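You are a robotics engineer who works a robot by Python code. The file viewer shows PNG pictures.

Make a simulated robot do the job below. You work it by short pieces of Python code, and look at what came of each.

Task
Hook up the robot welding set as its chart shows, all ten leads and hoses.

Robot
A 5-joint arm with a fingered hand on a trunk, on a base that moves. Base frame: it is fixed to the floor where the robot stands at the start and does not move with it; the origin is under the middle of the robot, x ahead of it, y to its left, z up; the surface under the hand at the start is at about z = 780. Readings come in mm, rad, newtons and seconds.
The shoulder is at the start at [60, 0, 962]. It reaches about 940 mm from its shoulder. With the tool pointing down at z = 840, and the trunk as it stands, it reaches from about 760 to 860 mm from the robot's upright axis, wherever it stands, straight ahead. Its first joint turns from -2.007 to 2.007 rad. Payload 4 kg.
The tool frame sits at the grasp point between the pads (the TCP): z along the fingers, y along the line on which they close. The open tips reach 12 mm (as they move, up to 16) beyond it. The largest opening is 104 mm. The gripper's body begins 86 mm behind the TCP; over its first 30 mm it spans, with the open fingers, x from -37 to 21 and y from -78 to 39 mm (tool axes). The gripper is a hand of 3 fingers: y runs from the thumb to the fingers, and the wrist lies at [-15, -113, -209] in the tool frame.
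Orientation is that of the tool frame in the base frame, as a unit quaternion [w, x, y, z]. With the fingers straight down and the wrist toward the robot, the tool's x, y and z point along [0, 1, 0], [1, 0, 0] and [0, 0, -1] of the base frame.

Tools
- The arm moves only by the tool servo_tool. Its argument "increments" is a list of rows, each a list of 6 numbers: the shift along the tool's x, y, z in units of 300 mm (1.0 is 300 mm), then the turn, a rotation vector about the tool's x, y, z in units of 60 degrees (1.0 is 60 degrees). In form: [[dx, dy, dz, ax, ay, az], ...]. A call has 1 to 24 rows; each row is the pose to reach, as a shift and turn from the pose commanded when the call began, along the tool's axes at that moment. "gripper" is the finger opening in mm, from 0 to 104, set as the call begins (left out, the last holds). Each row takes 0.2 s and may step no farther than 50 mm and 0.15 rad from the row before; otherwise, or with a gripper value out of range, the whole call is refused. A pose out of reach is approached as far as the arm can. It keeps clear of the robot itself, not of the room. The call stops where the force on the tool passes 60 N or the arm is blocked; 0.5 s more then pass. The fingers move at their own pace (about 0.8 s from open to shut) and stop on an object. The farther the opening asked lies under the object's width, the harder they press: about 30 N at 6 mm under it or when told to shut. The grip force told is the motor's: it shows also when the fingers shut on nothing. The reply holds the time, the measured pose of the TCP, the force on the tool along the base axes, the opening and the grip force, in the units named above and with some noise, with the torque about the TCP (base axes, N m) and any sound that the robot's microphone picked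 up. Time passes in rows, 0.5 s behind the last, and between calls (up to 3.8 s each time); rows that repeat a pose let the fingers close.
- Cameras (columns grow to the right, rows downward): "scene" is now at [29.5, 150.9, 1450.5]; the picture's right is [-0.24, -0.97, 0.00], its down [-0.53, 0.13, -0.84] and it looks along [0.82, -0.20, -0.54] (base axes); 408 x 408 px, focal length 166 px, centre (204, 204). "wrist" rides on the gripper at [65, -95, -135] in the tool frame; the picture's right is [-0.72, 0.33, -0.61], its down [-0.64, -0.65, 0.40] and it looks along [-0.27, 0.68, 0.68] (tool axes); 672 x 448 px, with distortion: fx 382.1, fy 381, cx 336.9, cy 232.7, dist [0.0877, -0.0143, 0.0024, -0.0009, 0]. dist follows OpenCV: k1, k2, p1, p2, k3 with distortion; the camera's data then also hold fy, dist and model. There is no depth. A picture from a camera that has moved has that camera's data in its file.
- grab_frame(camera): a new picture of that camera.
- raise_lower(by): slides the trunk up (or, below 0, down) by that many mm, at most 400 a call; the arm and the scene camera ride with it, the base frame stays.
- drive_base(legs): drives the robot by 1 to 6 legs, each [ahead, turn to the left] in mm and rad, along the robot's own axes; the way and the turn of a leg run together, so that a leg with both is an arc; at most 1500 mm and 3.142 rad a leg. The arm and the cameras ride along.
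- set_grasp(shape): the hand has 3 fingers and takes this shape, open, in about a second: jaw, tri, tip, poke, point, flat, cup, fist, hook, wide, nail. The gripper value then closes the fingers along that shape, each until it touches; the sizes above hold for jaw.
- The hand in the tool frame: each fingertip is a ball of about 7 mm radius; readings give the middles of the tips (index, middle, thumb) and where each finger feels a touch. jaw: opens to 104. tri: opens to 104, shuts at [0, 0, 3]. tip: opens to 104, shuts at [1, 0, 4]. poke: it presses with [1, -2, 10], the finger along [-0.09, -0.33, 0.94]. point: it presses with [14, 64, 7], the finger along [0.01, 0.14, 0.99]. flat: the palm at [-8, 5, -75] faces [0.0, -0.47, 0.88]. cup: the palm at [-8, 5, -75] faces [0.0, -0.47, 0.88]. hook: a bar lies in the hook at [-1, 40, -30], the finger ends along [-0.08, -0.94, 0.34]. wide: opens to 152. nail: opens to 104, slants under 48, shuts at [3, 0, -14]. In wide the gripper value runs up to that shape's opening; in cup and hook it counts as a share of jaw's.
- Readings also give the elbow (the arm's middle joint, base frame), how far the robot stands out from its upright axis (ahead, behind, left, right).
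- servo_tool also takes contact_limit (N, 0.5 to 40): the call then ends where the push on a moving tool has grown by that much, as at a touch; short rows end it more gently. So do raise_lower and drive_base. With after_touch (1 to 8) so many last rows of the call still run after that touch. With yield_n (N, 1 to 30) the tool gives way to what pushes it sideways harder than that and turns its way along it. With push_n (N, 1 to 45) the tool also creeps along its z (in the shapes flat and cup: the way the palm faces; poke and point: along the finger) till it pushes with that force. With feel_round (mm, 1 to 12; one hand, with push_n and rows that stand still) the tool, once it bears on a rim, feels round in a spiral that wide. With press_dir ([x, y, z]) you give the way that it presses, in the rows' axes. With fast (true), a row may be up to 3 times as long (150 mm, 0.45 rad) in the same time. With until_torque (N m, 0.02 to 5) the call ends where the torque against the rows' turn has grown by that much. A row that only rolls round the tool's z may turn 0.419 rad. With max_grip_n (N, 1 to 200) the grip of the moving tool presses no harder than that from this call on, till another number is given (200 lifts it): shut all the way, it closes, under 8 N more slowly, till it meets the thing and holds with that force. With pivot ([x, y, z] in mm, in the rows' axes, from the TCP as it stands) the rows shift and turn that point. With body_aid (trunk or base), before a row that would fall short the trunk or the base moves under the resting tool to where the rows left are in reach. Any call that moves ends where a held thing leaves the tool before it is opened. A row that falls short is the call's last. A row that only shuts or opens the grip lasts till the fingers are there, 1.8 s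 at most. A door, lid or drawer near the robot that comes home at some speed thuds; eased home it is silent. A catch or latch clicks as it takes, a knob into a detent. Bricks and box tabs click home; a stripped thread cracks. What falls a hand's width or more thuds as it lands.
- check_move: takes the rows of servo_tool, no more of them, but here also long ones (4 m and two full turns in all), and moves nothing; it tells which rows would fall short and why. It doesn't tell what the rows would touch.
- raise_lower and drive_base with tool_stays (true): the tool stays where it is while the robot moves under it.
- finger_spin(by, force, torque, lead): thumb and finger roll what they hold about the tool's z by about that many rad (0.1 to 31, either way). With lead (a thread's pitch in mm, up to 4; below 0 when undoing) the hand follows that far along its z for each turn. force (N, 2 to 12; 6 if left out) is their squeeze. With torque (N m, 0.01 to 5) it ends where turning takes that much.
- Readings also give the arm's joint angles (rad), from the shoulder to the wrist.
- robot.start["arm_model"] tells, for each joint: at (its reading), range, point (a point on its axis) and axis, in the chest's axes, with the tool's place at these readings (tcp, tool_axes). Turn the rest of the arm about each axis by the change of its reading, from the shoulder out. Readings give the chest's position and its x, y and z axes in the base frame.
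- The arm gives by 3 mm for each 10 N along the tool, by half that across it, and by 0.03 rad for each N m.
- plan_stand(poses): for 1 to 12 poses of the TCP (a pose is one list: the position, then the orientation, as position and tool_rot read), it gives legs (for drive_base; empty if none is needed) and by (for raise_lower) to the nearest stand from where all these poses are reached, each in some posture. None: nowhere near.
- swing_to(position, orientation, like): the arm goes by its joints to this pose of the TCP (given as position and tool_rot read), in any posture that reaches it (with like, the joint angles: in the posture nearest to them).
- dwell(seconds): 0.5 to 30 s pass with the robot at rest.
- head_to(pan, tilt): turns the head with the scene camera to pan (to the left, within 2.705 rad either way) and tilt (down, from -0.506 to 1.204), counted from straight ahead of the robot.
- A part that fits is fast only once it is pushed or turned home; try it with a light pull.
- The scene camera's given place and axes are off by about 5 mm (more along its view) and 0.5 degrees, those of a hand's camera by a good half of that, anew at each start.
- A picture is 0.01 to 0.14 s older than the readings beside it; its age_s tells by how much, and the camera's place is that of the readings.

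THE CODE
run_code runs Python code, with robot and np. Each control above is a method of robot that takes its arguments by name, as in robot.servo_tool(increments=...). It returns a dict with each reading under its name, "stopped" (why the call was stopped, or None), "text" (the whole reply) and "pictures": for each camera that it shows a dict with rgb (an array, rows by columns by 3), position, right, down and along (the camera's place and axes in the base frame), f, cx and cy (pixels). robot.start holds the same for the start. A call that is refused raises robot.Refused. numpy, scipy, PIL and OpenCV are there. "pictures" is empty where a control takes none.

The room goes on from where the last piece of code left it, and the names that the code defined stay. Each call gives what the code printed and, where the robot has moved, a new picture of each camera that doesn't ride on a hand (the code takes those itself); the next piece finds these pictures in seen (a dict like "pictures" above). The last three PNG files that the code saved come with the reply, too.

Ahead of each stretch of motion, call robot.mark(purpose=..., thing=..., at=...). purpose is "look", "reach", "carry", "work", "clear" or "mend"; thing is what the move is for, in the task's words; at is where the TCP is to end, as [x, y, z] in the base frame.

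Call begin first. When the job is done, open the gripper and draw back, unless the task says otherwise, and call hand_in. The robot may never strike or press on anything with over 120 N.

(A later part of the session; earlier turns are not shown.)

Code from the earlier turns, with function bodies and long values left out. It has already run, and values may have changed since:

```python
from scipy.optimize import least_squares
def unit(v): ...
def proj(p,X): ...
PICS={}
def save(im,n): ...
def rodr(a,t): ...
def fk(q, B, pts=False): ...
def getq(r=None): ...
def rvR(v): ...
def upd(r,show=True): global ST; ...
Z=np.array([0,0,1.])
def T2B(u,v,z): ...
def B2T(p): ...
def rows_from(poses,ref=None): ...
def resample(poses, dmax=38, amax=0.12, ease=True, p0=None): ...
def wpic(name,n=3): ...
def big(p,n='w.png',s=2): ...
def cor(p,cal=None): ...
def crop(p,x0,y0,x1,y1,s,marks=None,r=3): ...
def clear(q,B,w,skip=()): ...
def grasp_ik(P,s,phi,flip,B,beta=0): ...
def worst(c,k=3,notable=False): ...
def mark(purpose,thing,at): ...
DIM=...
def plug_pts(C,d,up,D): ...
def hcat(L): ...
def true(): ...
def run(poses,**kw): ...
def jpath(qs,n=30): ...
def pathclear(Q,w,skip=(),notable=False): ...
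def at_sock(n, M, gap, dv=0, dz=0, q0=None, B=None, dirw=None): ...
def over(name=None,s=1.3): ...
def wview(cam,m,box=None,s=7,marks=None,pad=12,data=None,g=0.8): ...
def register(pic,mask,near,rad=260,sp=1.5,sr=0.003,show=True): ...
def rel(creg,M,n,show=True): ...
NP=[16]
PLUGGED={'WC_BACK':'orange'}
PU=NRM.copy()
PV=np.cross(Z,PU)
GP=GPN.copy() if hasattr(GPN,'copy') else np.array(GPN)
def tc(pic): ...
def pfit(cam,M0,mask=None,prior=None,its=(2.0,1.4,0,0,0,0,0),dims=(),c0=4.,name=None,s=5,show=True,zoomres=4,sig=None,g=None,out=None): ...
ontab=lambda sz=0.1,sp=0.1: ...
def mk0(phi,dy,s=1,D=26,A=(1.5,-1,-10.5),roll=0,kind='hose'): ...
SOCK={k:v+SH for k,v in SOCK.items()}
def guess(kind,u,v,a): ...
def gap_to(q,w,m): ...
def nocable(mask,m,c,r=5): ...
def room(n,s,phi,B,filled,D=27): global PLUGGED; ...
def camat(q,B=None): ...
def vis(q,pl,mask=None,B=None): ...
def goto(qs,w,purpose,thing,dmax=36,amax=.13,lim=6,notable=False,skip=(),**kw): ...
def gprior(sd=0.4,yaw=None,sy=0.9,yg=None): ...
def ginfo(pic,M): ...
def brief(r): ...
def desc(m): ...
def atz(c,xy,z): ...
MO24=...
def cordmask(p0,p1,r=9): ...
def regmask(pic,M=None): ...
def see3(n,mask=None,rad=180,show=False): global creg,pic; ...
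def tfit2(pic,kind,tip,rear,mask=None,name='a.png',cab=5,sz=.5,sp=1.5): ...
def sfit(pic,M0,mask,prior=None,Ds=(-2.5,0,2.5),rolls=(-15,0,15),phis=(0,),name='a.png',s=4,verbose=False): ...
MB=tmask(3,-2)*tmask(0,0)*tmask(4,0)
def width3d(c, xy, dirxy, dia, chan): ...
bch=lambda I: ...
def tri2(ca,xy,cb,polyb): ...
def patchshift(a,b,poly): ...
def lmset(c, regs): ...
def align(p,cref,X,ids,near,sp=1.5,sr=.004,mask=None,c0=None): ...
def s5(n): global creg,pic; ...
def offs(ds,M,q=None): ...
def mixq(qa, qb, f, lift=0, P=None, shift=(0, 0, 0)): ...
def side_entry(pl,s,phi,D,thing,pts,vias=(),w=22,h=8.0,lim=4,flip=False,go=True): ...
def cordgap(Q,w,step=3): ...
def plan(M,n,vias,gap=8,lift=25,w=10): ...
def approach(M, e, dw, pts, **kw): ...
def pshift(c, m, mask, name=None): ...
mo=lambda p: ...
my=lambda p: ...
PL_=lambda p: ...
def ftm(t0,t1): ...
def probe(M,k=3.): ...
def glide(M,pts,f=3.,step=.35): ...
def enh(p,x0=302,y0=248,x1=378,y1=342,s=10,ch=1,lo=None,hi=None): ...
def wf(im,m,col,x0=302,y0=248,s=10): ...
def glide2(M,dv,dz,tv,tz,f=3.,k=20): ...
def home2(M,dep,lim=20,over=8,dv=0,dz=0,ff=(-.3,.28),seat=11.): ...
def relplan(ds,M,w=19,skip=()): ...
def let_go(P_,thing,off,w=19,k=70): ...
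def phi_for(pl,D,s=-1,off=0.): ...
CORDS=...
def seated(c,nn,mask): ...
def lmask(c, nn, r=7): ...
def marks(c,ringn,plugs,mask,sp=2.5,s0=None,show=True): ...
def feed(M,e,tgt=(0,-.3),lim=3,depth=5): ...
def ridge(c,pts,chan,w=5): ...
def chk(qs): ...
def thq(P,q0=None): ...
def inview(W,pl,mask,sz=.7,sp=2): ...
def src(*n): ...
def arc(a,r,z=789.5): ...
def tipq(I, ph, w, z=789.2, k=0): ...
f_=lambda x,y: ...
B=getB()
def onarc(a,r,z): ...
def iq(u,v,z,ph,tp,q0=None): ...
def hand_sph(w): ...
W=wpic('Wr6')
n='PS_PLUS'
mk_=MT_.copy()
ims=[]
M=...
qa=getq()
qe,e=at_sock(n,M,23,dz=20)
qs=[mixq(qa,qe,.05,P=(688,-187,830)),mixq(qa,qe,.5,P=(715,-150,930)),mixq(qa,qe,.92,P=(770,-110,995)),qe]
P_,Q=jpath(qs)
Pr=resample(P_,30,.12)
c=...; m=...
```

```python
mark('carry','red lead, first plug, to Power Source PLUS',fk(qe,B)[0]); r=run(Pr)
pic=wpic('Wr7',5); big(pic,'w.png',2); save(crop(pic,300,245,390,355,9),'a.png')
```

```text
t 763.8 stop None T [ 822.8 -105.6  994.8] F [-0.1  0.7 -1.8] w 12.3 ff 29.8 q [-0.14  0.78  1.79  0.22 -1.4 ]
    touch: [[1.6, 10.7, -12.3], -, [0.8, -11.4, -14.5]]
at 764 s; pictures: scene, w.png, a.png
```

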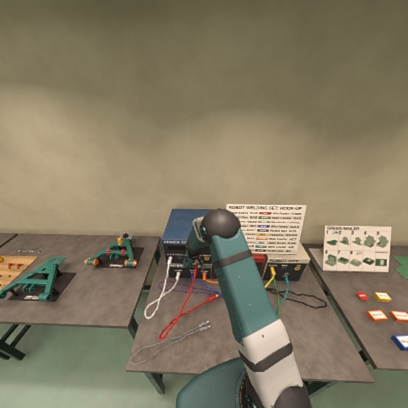

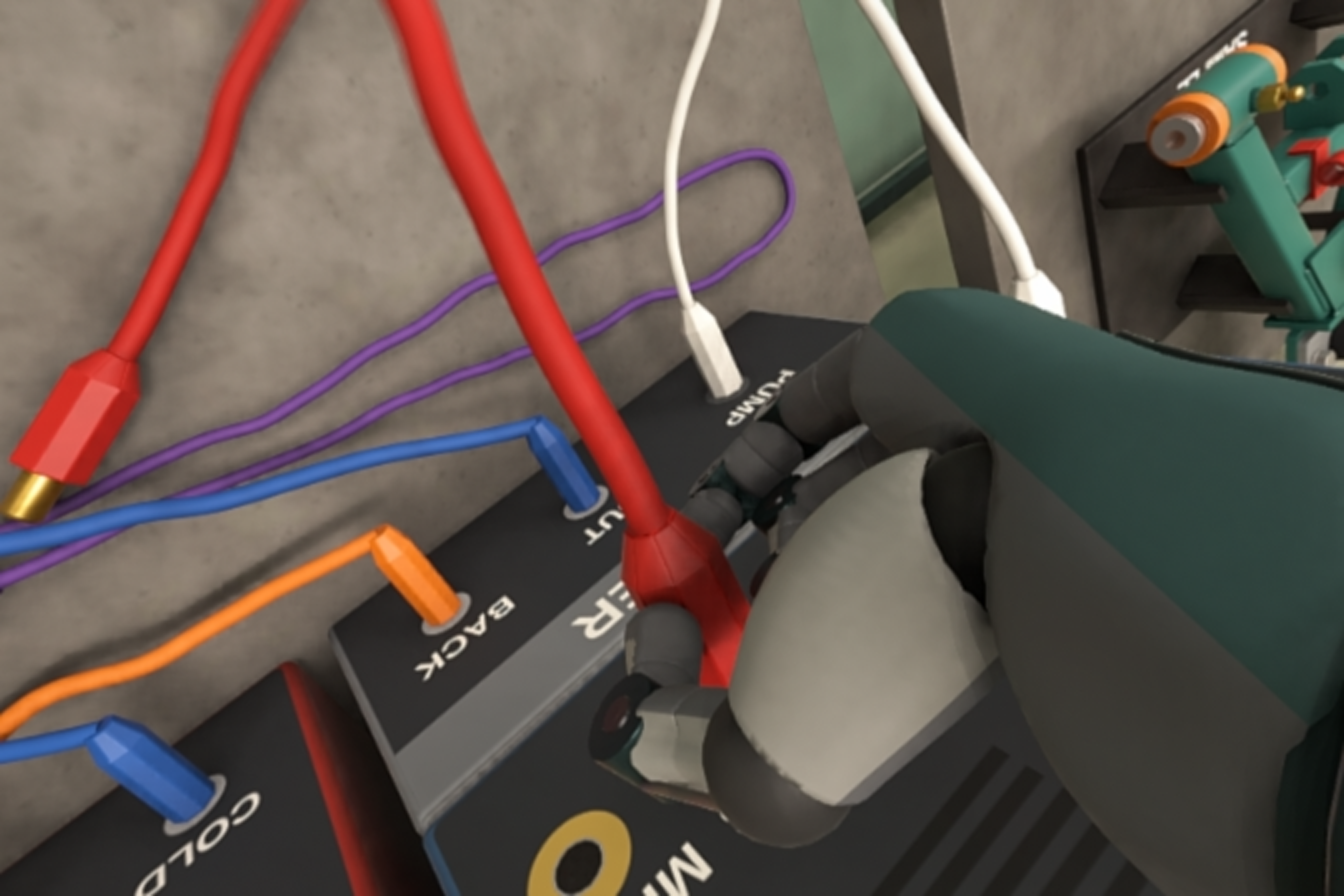

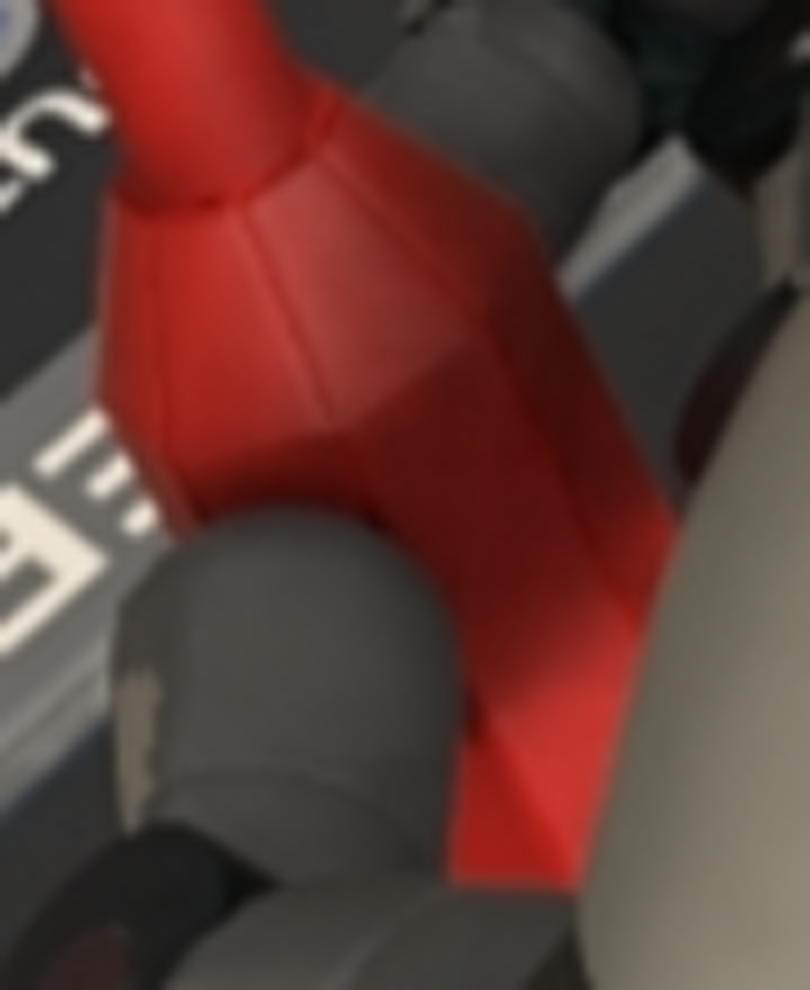

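```python
def cfit(pic,M0,V,T,E,org=(300,245),s=9,sy=2.,yaw=-3.,yg=-.6,sd=.5):
    # V: junction corners in order, T: matching tail corners (None where hidden), E: (corner number, picture point on its long edge)
    cam=tc(pic); cv=lambda a:(np.array(a,float)+.5)/s-.5+np.array(org); best=None
    C0,d0,u0,D=M0; e1=unit(np.cross(u0,d0)); e2=np.cross(d0,e1); G0=C0-d0*36
    def mod(x): Rr=rvR(np.radians(x[3]*e1+x[4]*e2))@rodr(d0,np.radians(x[5])); d=Rr@d0; return G0+x[:3]+d*36,d,Rr@e2,D
    pr=gprior(sd=sd,sy=sy,yaw=yaw,yg=yg)
    for sg in (1,-1):
      for k in range(8):
        def res(x):
            m=mod(x); P=proj(cam,plug_pts(*m)[0]); ix=lambda i:(k+sg*i)%8; o=[]
            for i,a in enumerate(V):
                if a is not None: o+=list((P[8+ix(i)]-cv(a))/.5)
            for i,a in enumerate(T):
                if a is not None: o+=list((P[16+ix(i)]-cv(a))/.6)
            for i,a in E:
                t=unit(P[ix(i)]-P[8+ix(i)]); w=cv(a)-P[8+ix(i)]; o.append((t[0]*w[1]-t[1]*w[0])/.3)
            return np.r_[o,pr(m),x[5]/60]
        o=least_squares(res,np.zeros(6),loss='soft_l1')
        if best is None or o.cost<best[0].cost: best=(o,)
    o=best[0]; m=mod(o.x); print('cost',round(o.cost,1),'sd',np.sqrt(np.diag(np.linalg.inv(o.jac.T@o.jac))).round(2),end=''); ginfo(pic,m); return m
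V=[(100,390),(165,475),(335,428),(483,325),(527,208)]; T=[(112,197),(155,215),(245,207),(320,152),None]; E=[(2,(580,890)),(2,(485,730)),(3,(640,635)),(4,(680,522)),(4,(600,365)),(0,(178,535))]
for sy in (20,2): Mc=cfit(pic,M,V,T,E,sy=sy)
save(wview(tc(pic),Mc,box=(300,245,390,355),s=8),'w.png'); M=Mc
c=cor(pic); mh=regmask(pic,M); cr=register(pic,mh,SOCK[n],rad=200); rel(cr,M,n)
c0=dict(c,position=cr['position']); creg=marks(c0,['PS_MINUS'],[],mh,sp=1.); p,R,e=rel(creg,M,n)
```

```text
cost 13.3 sd [0.36 0.44 0.57 1.04 1.21 0.67]   A [  2.4  -0.7 -15.2] D 26.8 phi 23.0 yaw -5.3 tip [-38.2  -3.9   2.1]
cost 13.7 sd [0.34 0.44 0.56 0.92 1.06 0.66]   A [  2.4  -0.7 -15.2] D 26.6 phi 23.4 yaw -4.7 tip [-38.   -3.5   2.3]
reg [3.8 2.5 1.9] [-0.07 -0.06 -0.11] sd [0.2 0.1 0.2] 4583 3.1
   tip(depth,left,up) [-18.8   0.7  22.4] dir [-1.9  1.3]
    [('rPS_MINUS', [0.0, -0.1, 0.0])] shift [ 0.35 -0.62  0.46] sd [0.76 0.32 0.7 ]
   tip(depth,left,up) [-18.6   0.6  22.9] dir [-1.8  1.3]
at 764 s; pictures: w.png
```

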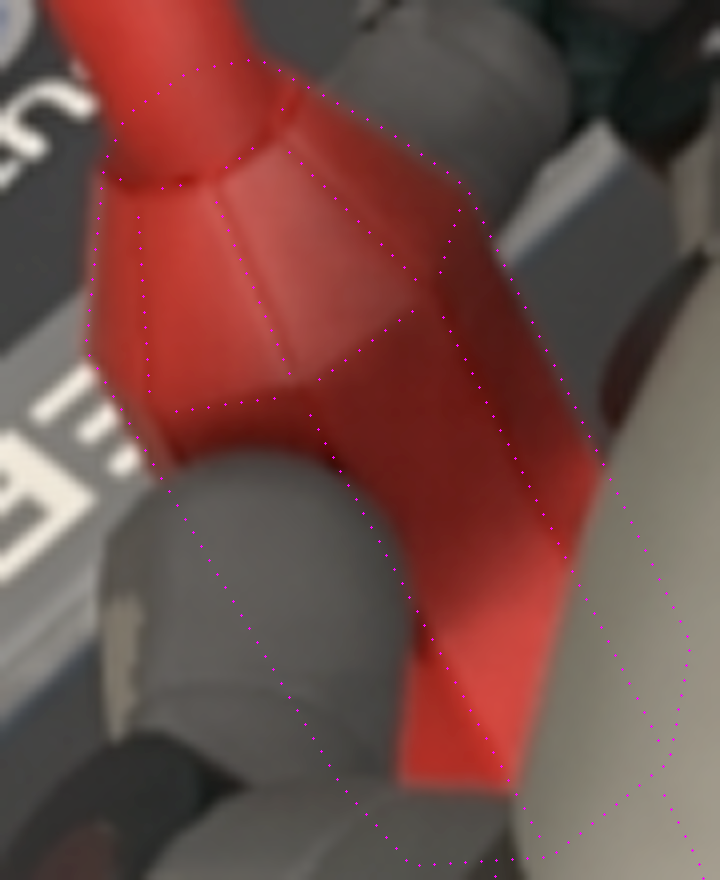

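```python
SHB=creg['position']-c['position']; REF=[pic,M]; MT_=MB*cordmask((645,520),(560,360),11); d=R@M[1]; dw=np.degrees([d@PV,d[2]])
mark('carry','red lead, first plug, to Power Source PLUS',SOCK[n]-PU*40)
r=approach(M,e,dw,[(-9,0,6),(-4,0,0)])
M,e,dw=see3(n,rad=170,show=True); big(pic,'w.png',2); save(wview(tc(pic),M,box=(300,245,390,355),s=6),'a.png')
```

```text
t 765.7 stop None T [ 835.6 -106.1  972.1] F [-0.2 -0.3 -1.4] w 12.4 ff 30.0 q [-0.13  0.87  1.71  0.26 -1.45]
    touch: [[2.0, 11.0, -12.0], -, [1.1, -11.1, -13.9]]
   track [ 0.37  0.24  0.1  -0.8 ] res 0.92 tip [-38.2  -3.5   2.7]
reg [0.9 2.3 2.6] [ 0.18 -0.21 -0.12] sd [0.5 0.2 0.4] 3522 2.5
   tip(depth,left,up) [-6.2  0.3 -1.6] dir [0.1 0.1]
at 766 s; pictures: scene, w.png, a.png
```

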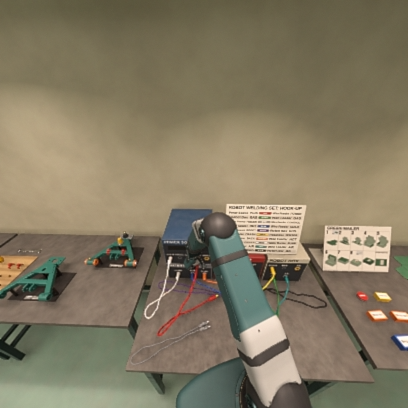

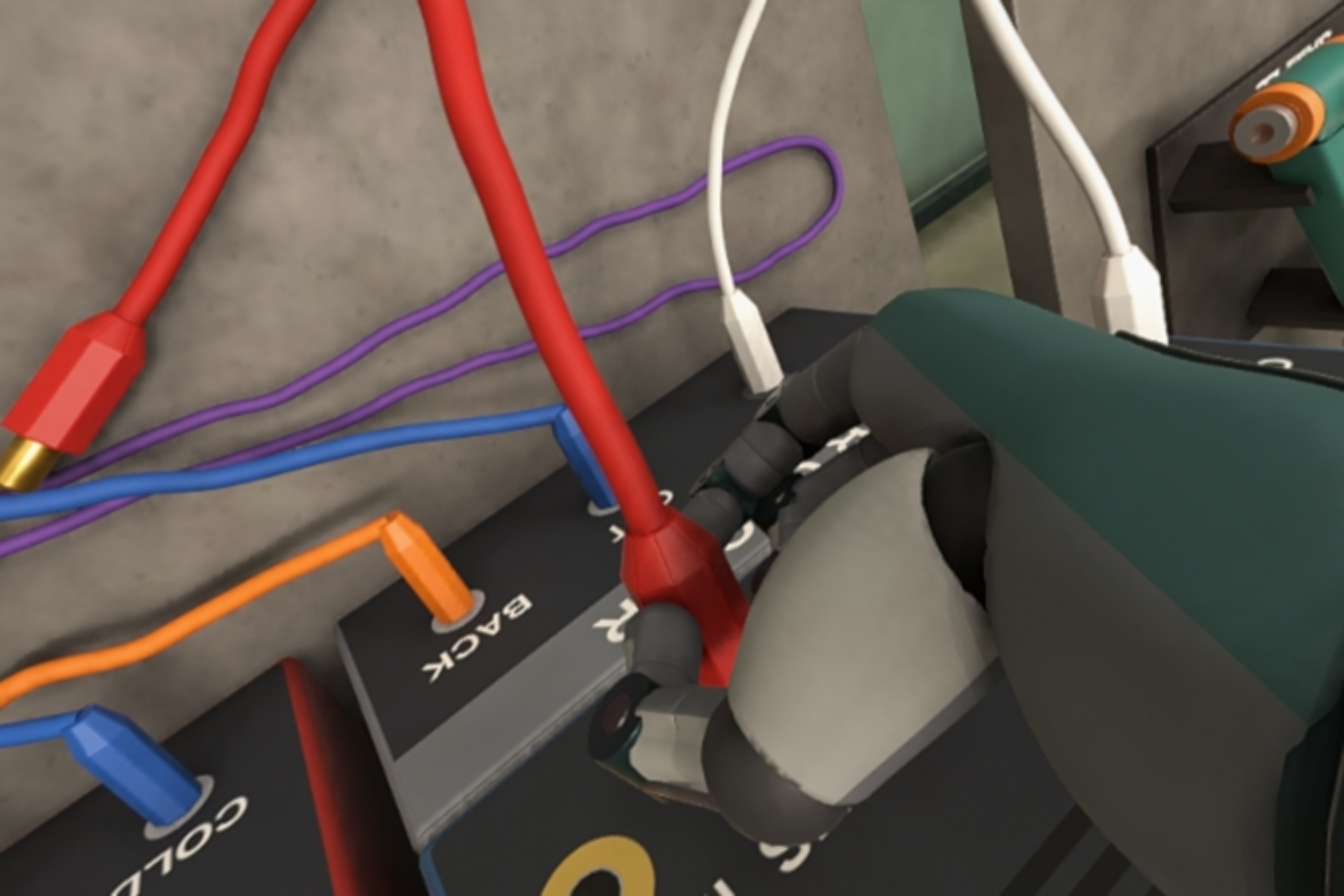

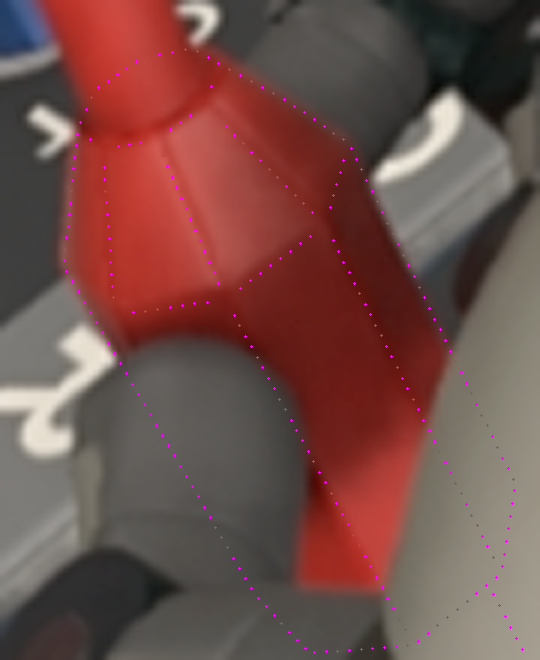

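```python
M=REF[1]; p,R,e=rel(creg,M,n); mark('work','red lead, first plug, into PLUS',SOCK[n]-PU*20)
p0=true()[0]; r=feed(M,e,(0,-.3),lim=4,depth=6); print(B2T(true()[0]-p0).round(1)); M_,e,dw=see3(n,rad=170,show=True)
```

```text
tip(depth,left,up) [-6.6  0.5 -1.4] dir [0.2 0.2]
t 768.9 stop stopped in row 12: the force on the tool changed by as much  T [ 845.  -108.2  972.8] F [-1.   0.5 -1.8] w 12.3 ff 29.9 q [-0.12  0.88  1.67  0.28 -1.46]
    touch: [[1.6, 10.5, -12.2], -, [0.9, -10.9, -13.1]]
[8.7 0.7 1.7]
   track [ 0.31  0.21 -1.46 -1.15] res 0.95 tip [-38.6  -3.4   1.6]
reg [2.8 1.7 1.6] [ 0.11 -0.15 -0.07] sd [0.4 0.1 0.4] 3782 3.0
   tip(depth,left,up) [4.3 1.2 0.1] dir [1.1 1.3]
at 769 s; pictures: scene
```

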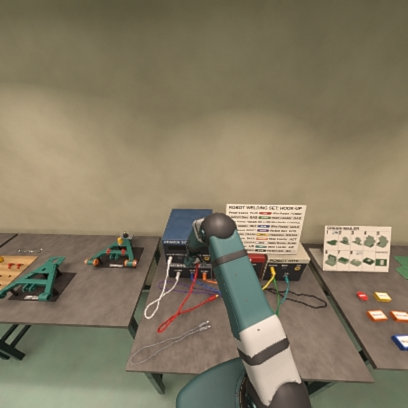

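```python
M=M_; r=home2(M,e[0]-.3,dv=-.2,dz=.6)
```

```text
t 771.2 stop None T [ 859.5 -109.2  974.3] F [-15.7   8.3  -7.3] w 13.1 ff 30.2 q [-0.11  0.91  1.6   0.34 -1.48]
    touch: [[1.2, 10.5, -11.1], -, [2.1, -10.2, -13.5]]
    heard: snap
snap [-0.09 -0.04  0.21]
at 771 s; pictures: scene
```

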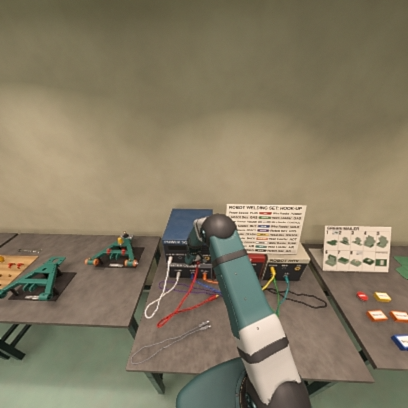

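```python
PLUGGED['PS_PLUS']='red'
W=wpic('Wr8'); big(W,'w.png',2); S=over('Sx4'); c=cor(W)
rch=lambda I:I[...,0]-(I[...,1]+I[...,2])/2
ca=cor(PICS['V%d'%(NP[0]-1)]); cb=cor(PICS['Wr0'])
polyb=[(497,10),(530,90),(565,155),(620,255),(680,350),(735,432),(838,440),(960,720),(1040,795),(1140,890)]
for xy in [(480,424),(400,432),(300,455),(200,480),(100,492),(10,505)]: print(xy,tri2(ca,xy,cb,polyb))
```

```text
(480, 424) (array([823., -95., 832.]), np.float64(0.4))
(400, 432) (array([ 809., -121.,  833.]), np.float64(0.2))
(300, 455) (array([ 799., -152.,  831.]), np.float64(0.4))
(200, 480) (array([ 790., -179.,  831.]), np.float64(0.7))
(100, 492) (array([ 778., -201.,  834.]), np.float64(0.4))
(10, 505) (array([ 769., -217.,  838.]), np.float64(0.6))
at 772 s; pictures: w.png, o2.png
```

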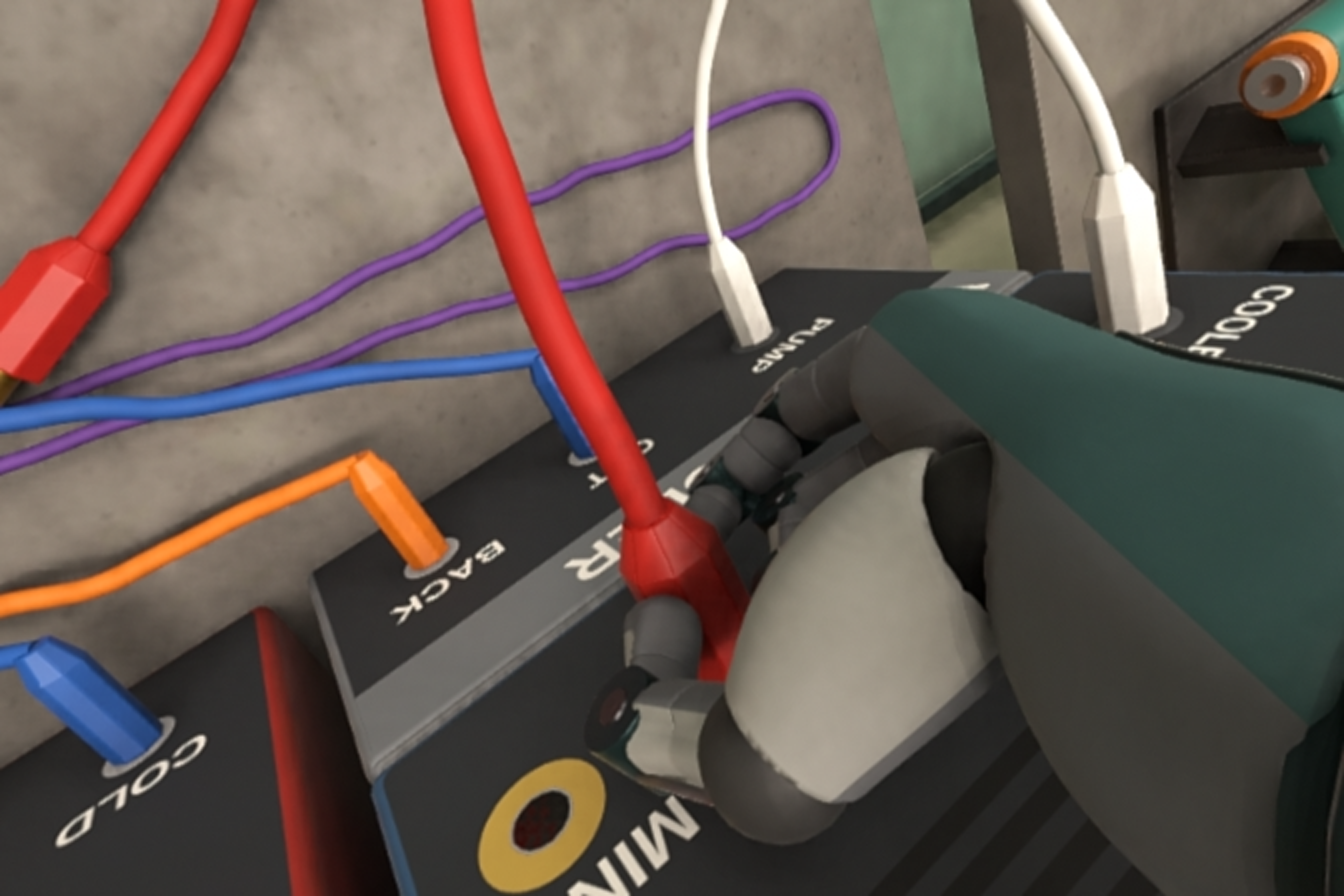

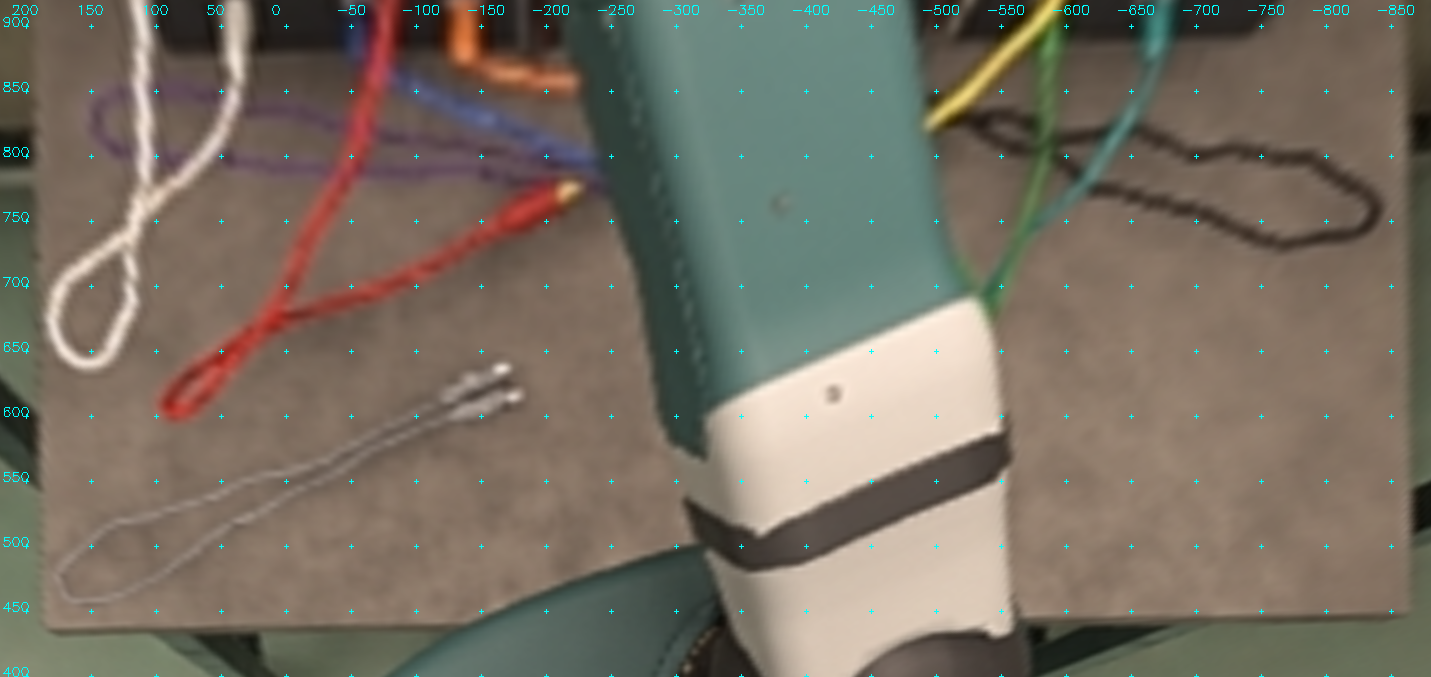

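```python
CORDS['blue']=([(835,-65,836),(823,-95,832),(799,-152,831),(778,-201,834),(769,-217,838),(720,-290,835)],3.5)
pts=[width3d(c,xy,d_,8.2,rch) for xy,d_ in [((610,440),(.5,1)),((540,315),(.4,1)),((490,180),(.3,1)),((450,30),(.1,1))]]; print(pts)
CORDS['red1']=([(835,-99,987),(800,-82,958),(765,-62,915),(720,-25,860),(660,30,810)],4.5)
ql=grasp_ik(T2B(712,-300,895),-1,2,False,B)[0]
qs=offs([(-6,4,6),(-14,11,19),(-36,14,48)],M); qs+=[mixq(qs[-1],ql,.35,P=(755,-160,1035)),mixq(qs[-1],ql,.8,P=(718,-255,960)),ql]
P_,Q=jpath(qs); print(pathclear(Q[45:],25),cordgap(Q,25),[round(clear(x,B,25)['PS_PLUS'][0],1) for x in Q[:100:10]])
```

```text
[(array([ 809., -101.,  995.]), np.float64(21.8)), (array([785., -98., 985.]), np.float64(22.3)), (array([762., -91., 975.]), np.float64(22.6)), (array([739., -85., 970.]), np.float64(24.1))]
[('PS_PLUS', 40.0, (0, 0)), ('PS', 63.6, (19, 0)), ('WF_HOT', 95.2, (2, 135))] {'yarch': ((72.5, 19), 180), 'teal1': ((116.2, 24), 180), 'oloop': ((122.2, 2), 180), 'black': ((207.1, 19), 180), 'g2': ((178.5, 27), 180), 'g1': ((98.0, 19), 180), 'y2': ((97.9, 19), 180), 'blue': ((48.3, 0), 180), 'red1': ((9.6, 0), 9)} [np.float64(-2.0), np.float64(-0.8), np.float64(7.4), np.float64(23.6), np.float64(35.4), np.float64(44.8), np.float64(52.9), np.float64(58.5), np.float64(64.4), np.float64(69.7)]
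at 772 s; pictures: none, as the robot has not moved
```

```python
CORDS['red1']=([(835,-99,987),(809,-100,990),(785,-97,983),(762,-91,972),(739,-83,960),(700,-45,905),(660,20,830)],4.5)
qs=offs([(-6,4,6),(-14,11,21),(-32,12,52)],M); qs+=[mixq(qs[-1],ql,.3,P=(770,-165,1052)),mixq(qs[-1],ql,.8,P=(722,-262,968)),ql]
P_,Q=jpath(qs); print(cordgap(Q,25))
P1,Q1=jpath(qs[:3]); r=let_go(P1,'red lead',-PU*4.5+PV*1.5-Z*1.5,w=25)
r=goto(qs[3:],26,'reach','purple lead')
W=wpic('Wp0'); big(W,'w.png',2)
```

```text
{'yarch': ((72.5, 19), 180), 'teal1': ((116.2, 24), 180), 'oloop': ((122.2, 2), 180), 'black': ((207.1, 19), 180), 'g2': ((178.5, 27), 180), 'g1': ((98.0, 19), 180), 'y2': ((97.9, 19), 180), 'blue': ((48.3, 0), 180), 'red1': ((10.0, 0), 9)}
t 773.7 stop None T [ 832.7  -98.7 1024.4] F [-0.6 -0.  -1.1] w 25.3 ff 0.0 q [-0.15  0.75  1.73  0.35 -1.43]
path [('PS_PLUS', 28.9, (0, 0)), ('PS', 43.7, (19, 0)), ('WF_HOT', 94.8, (2, 90))]
t 777.3 stop None T [ 710.2 -304.5  883.4] F [-0.8 -0.9  0.4] w 25.8 ff 0.0 q [ 0.32  0.98  2.32 -0.8  -0.06]
at 777 s; pictures: scene, w.png
```

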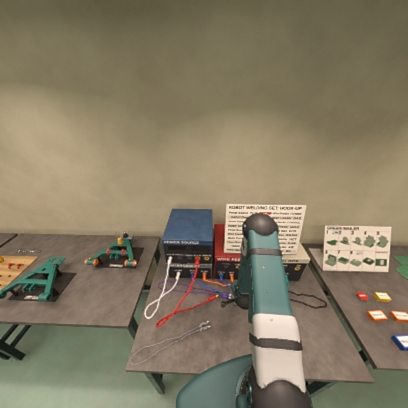

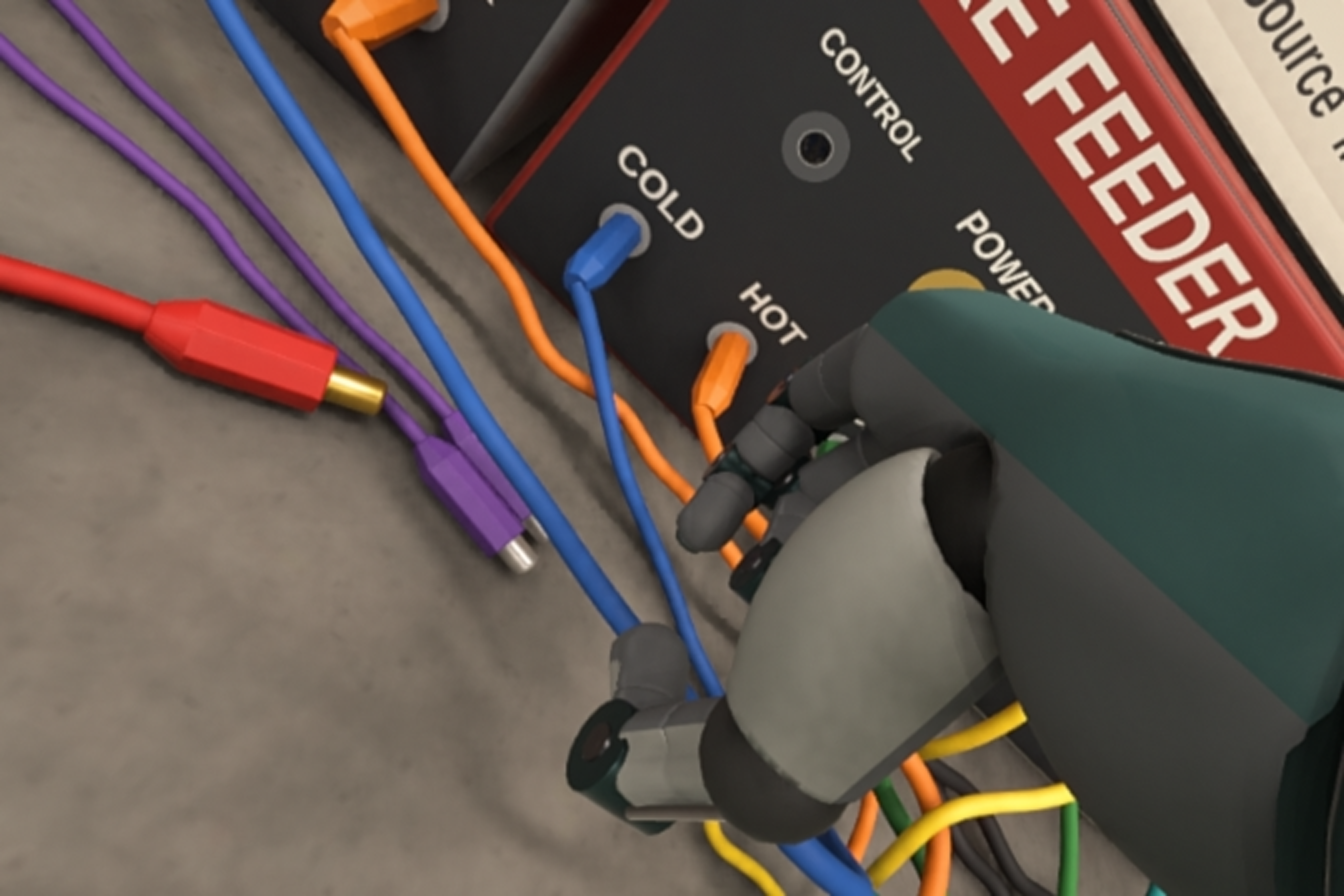

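```python
c=cor(W); rA=tfit2(W,'pow',(384,398),(147,320),name=None); p1=tfit2(W,'ctl',(528,568),(420,440),name='a.png')
print('p2',atz(c,(452,415),788),atz(c,(542,538),788))
for xy in [(10,50),(100,125),(200,210),(270,290),(385,405)]: print('c1',np.array(atz(c,xy,782.5)),end=' ')
print()
for xy in [(60,5),(140,90),(230,175),(330,295),(400,360)]: print('c2',np.array(atz(c,xy,782.5)),end=' ')
print()
cb=cor(PICS['Wr0']); polyb=[(497,10),(530,90),(565,155),(620,255),(680,350),(735,432),(838,440)]; polyb2=[(760,470),(860,610),(960,720),(1040,795),(1140,890)]
for xy in [(300,130),(400,290),(470,410),(550,520),(625,625),(695,695),(800,850),(860,890)]: print(xy,tri2(c,xy,cb,polyb[:6]+polyb2),width3d(c,xy,(.6,.8),6.3,bch))
S=over('Sx5',2)
```

```text
0.63 mid [ 754.8 -189.9  790.4] ang -64.0 pitch 1.4 tip [ 771. -224.  791.] tail [ 743. -167.  790.]
0.39 mid [ 766.2 -269.5  788.5] ang -101.6 pitch -0.8 tip [ 760. -300.  788.] tail [ 771. -244.  789.]
p2 (np.float64(789.0), np.float64(-245.0), np.float64(788.0)) (np.float64(773.0), np.float64(-299.0), np.float64(788.0))
c1 [789. -85. 782.] c1 [ 790. -111.  782.] c1 [ 789. -145.  782.] c1 [ 783. -175.  782.] c1 [ 777. -226.  782.] 
c2 [815. -76. 782.] c2 [ 811. -106.  782.] c2 [ 809. -139.  782.] c2 [ 798. -188.  782.] c2 [ 796. -219.  782.] 
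(300, 130) (array([ 805., -154.,  826.]), np.float64(0.1)) (array([ 768., -169.,  863.]), np.float64(12.7))
(400, 290) (array([ 776., -208.,  835.]), np.float64(0.1)) (array([ 754., -211.,  859.]), np.float64(12.2))
(470, 410) (array([ 750., -245.,  846.]), np.float64(0.0)) (array([ 734., -244.,  867.]), np.float64(12.8))
(550, 520) (array([ 738., -282.,  848.]), np.float64(0.8)) (array([ 725., -277.,  865.]), np.float64(12.5))
(625, 625) (array([ 716., -309.,  864.]), np.float64(0.4)) (array([ 707., -303.,  878.]), np.float64(13.5))
(695, 695) (array([ 709., -332.,  871.]), np.float64(0.3)) (array([ 806., -430.,  722.]), np.float64(6.3))
(800, 850) (array([ 682., -358.,  893.]), np.float64(8.8)) (array([ 666., -329.,  924.]), np.float64(18.9))
(860, 890) (array([ 686., -381.,  890.]), np.float64(20.8)) (array([ 682., -374.,  896.]), np.float64(14.3))
at 777 s; pictures: a.png
```

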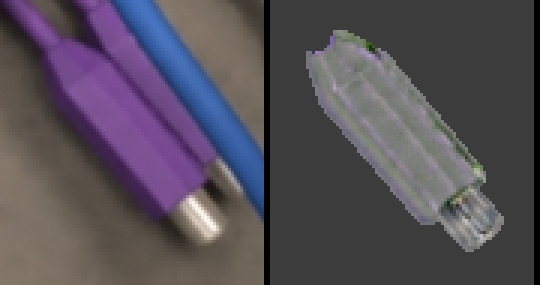

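```python
CORDS['blue']=([(835,-65,836),(823,-95,832),(805,-154,826),(776,-208,835),(750,-245,846),(738,-282,850),(716,-309,864),(700,-335,875),(683,-370,892)],3.5)
CORDS['red1']=([(835,-99,987),(809,-100,990),(785,-97,983),(762,-91,972),(739,-83,960),(712,-66,935),(680,-26,880),(650,5,840),(605,80,800)],4.5)
CORDS['redA']=([(743,-167,790),(720,-118,790),(695,-70,792),(672,0,790)],4.5)
CORDS['oback']=([(835,-135,836),(833,-170,822),(832,-230,803),(822,-300,790)],3.5)
def cg(Q,w,lim=35,step=3): return {k:v for k,v in cordgap(Q,w,step).items() if v[0][0]<lim}
for v_,ph in ((-108,-18),(-118,-14),(-100,-18)):
    q=grasp_ik(T2B(790,v_,787),-1,ph,False,B)[0]; print(v_,ph,worst(clear(q,B,14),3,True),cg([q],14),gap_to(q,14,rA))
ph=-17; G_=lambda u,v,z,f:grasp_ik(T2B(u,v,z),-1,f,False,B)[0]
qs=[G_(690,-235,885,-5),G_(712,-160,845,-14),G_(758,-118,811,ph),G_(784,-109,798,ph)]
P_,Q=jpath(qs); print(pathclear(Q,14),cg(Q,14),min(gap_to(q,14,rA) for q in Q[::3])); print(robot.check_move(increments=rows_from(resample(P_,25,.1),true()))['text'][:100]); print(vis(qs[2],rA), proj(camat(qs[2]),[T2B(790,-108,782)]),proj(camat(qs[3]),[T2B(790,-108,782)]))
```

```text
-108 -18 [('WC_BACK', 6.4, 23), ('WC_OUT', 36.7, 9), ('PS', 42.7, 6)] {'blue': ((-9.9, 10), 0), 'red1': ((6.5, 54), 0), 'redA': ((20.7, 29), 0), 'oback': ((3.2, 23), 0)} (39.2, 32)
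-118 -14 [('WC_BACK', 5.0, 41), ('WC_OUT', 41.1, 10), ('PS', 42.5, 6)] {'blue': ((-8.4, 10), 0), 'red1': ((11.7, 54), 0), 'redA': ((17.0, 29), 0), 'oback': ((1.5, 23), 0)} (30.6, 29)
-100 -18 [('WC_BACK', 4.8, 36), ('WC_OUT', 29.0, 9), ('PS', 42.7, 6)] {'blue': ((-11.6, 10), 0), 'red1': ((3.5, 54), 0), 'redA': ((23.8, 29), 0), 'oback': ((3.1, 23), 0)} (45.6, 32)
[('table', 9.1, (0, 120)), ('WC_BACK', 10.6, (23, 120)), ('WC_OUT', 36.3, (8, 120))] {'blue': ((-14.5, 21), 120), 'red1': ((14.1, 54), 120), 'redA': ((13.0, 27), 105), 'oback': ((9.1, 22), 120)} (34.1, 14)
every row is in reach
fingertips at the last pose, as now bent (base frame): [[806.0, 112.0, 795.0],
(0.0, [474.0, 388.0]) [[322.401 264.986]] [[330.843 298.737]]
at 777 s; pictures: scene
```

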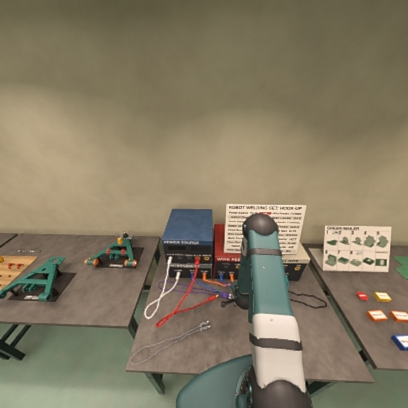

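```python
ph=-16; qs=[G_(690,-235,885,-5),G_(712,-160,845,-13),G_(756,-121,811,ph)]
r=goto(qs,14,'reach','purple lead, cord near its first plug',dmax=26)
W=wpic('Wp1'); big(W,'w.png',2)
```

```text
path [('table', 22.1, (0, 90)), ('WC_BACK', 30.6, (6, 90)), ('WC_OUT', 57.4, (6, 90))]
t 779.9 stop None T [ 756.6 -119.3  791.3] F [-0.5 -0.2 -0.4] w 14.5 ff 0.1 q [-0.04  1.3   1.91 -0.76  0.44]
at 780 s; pictures: scene, w.png
```

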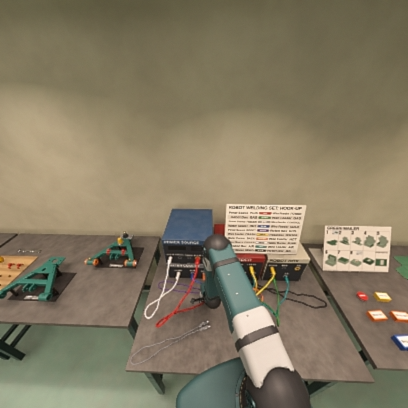

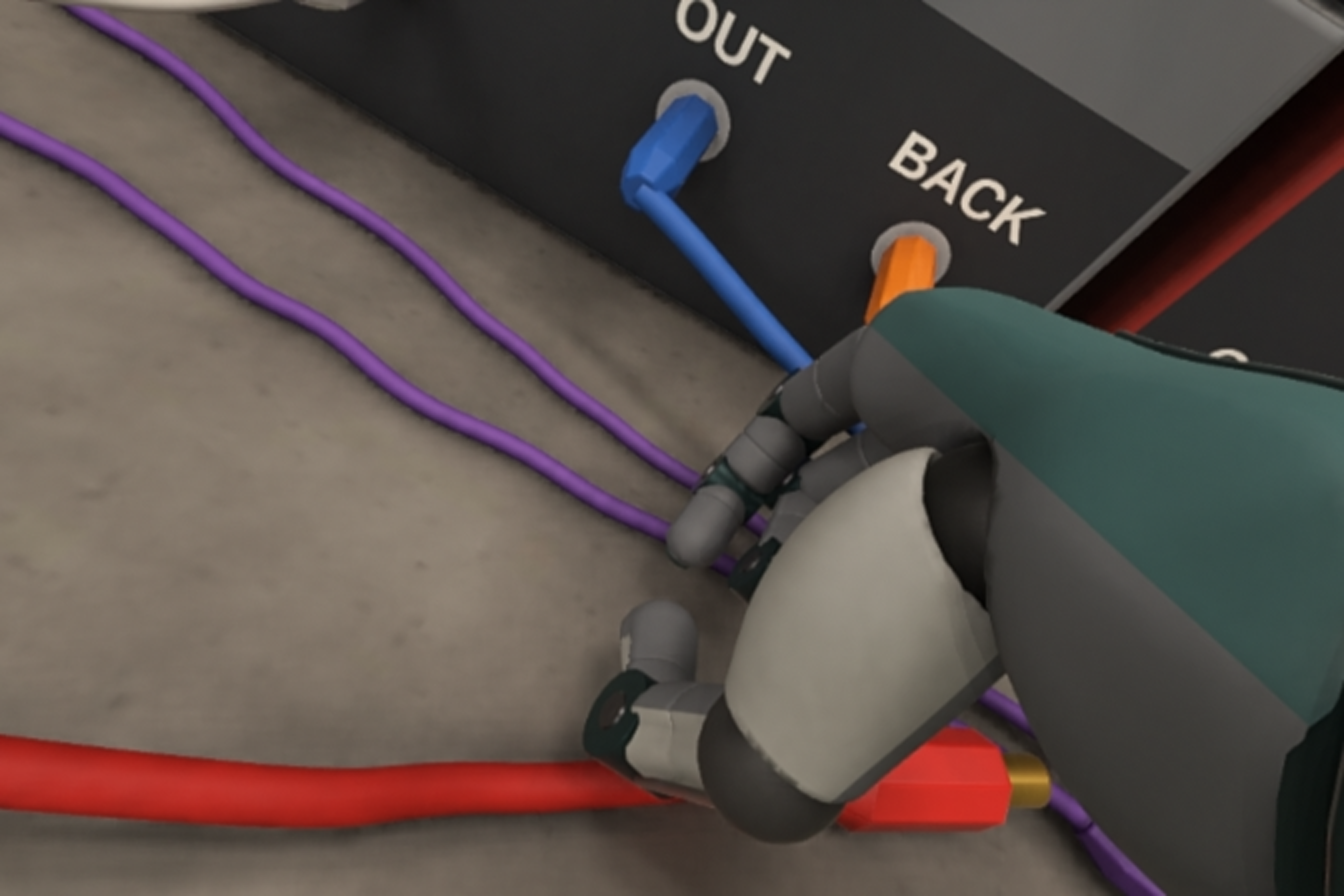

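```python
c=cor(W); print([np.array(atz(c,xy,782.4)).tolist() for xy in [(560,475),(620,512),(665,533),(725,566)]],[np.array(atz(c,xy,782.4)).tolist() for xy in [(640,443),(690,478),(758,524)]])
uc=np.mean([atz(c,xy,782.4)[0] for xy in [(620,512),(665,533)]])-1.2; print(uc)
qs=[G_(uc-6,-113,799,ph),G_(uc,-112,793,ph),G_(uc,-112,785,ph)]
P_,Q=jpath(qs); mark('reach','purple lead, cord near its first plug',fk(qs[-1],B)[0])
r=run(resample(P_[:61],6,.05,ease=False)+resample(P_[60:],2.5,.05),gripper=12,contact_limit=4)
W=wpic('Wp2'); big(W,'w.png',2); p,R=true(); print(B2T(p+R@GP))
```

```text
[[787.0, -84.0, 782.0], [786.0, -103.0, 782.0], [788.0, -116.0, 782.0], [788.0, -135.0, 782.0]] [[812.0, -99.0, 782.0], [810.0, -116.0, 782.0], [808.0, -140.0, 782.0]]
785.8
t 783.2 stop stopped in row 13: the force on the tool changed by as much  T [ 786.6 -110.9  775.3] F [-0.4  0.8  1.2] w 13.7 ff 0.0 q [-0.04  1.35  1.78 -0.69  0.45]
[ 785.973 -113.093  789.138]
at 783 s; pictures: scene, w.png
```

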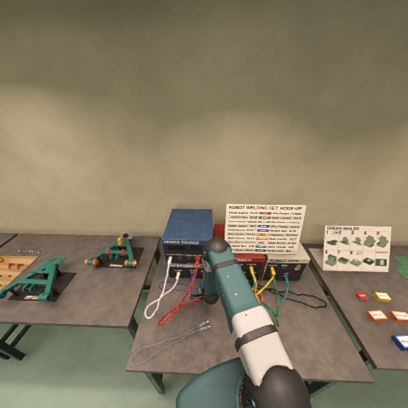

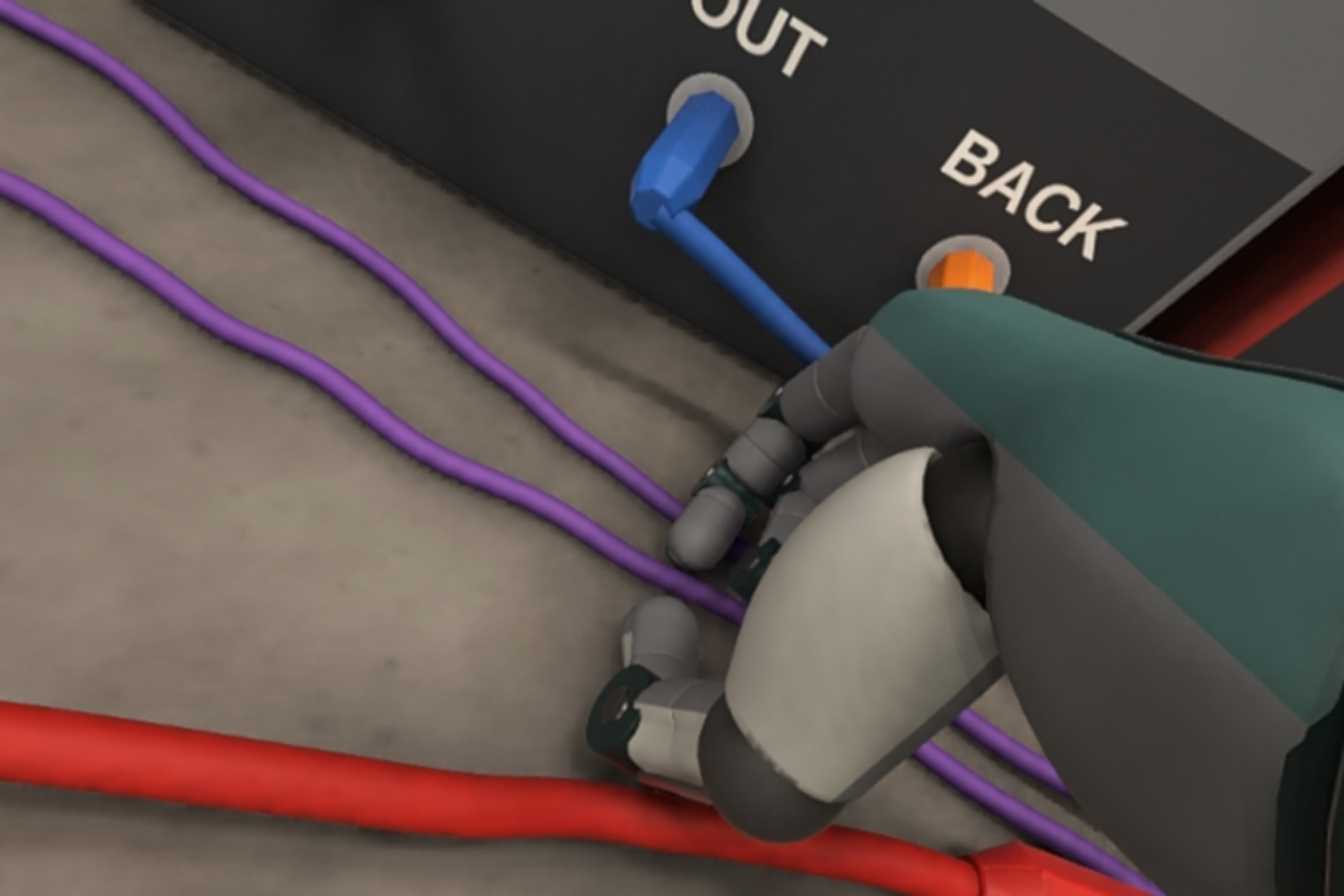

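```python
R0=true()[1]; r=upd(robot.servo_tool(increments=[[0]*6]*3,push_n=4,press_dir=[float(x) for x in R0.T@-Z]),False); brief(r)
r=upd(robot.servo_tool(increments=[[0]*6]*3,gripper=0,max_grip_n=12,push_n=4,press_dir=[float(x) for x in R0.T@-Z]),False); brief(r)
mark('carry','purple lead, first plug, out from under the blue hose',T2B(590,-230,775))
r=run(resample(jpath([G_(uc-3,-112,796,ph),G_(uc-18,-114,810,ph)])[0],7,.05))
W=wpic('Wp3'); big(W,'w.png',2)
```

```text
t 784.2 stop None T [ 786.9 -111.1  775.4] F [-0.1  1.6  4.3] w 12.4 ff 0.1 q [-0.04  1.36  1.78 -0.7   0.44]
t 786.0 stop None T [ 786.7 -110.8  775.6] F [-0.1  0.4  4.2] w 0.0 ff 11.5 q [-0.04  1.35  1.78 -0.7   0.44]
t 787.5 stop None T [ 767.8 -112.   791.9] F [ 0.1  0.5 -1.1] w 0.0 ff 11.8 q [-0.05  1.3   1.88 -0.72  0.45]
at 788 s; pictures: scene, w.png
```

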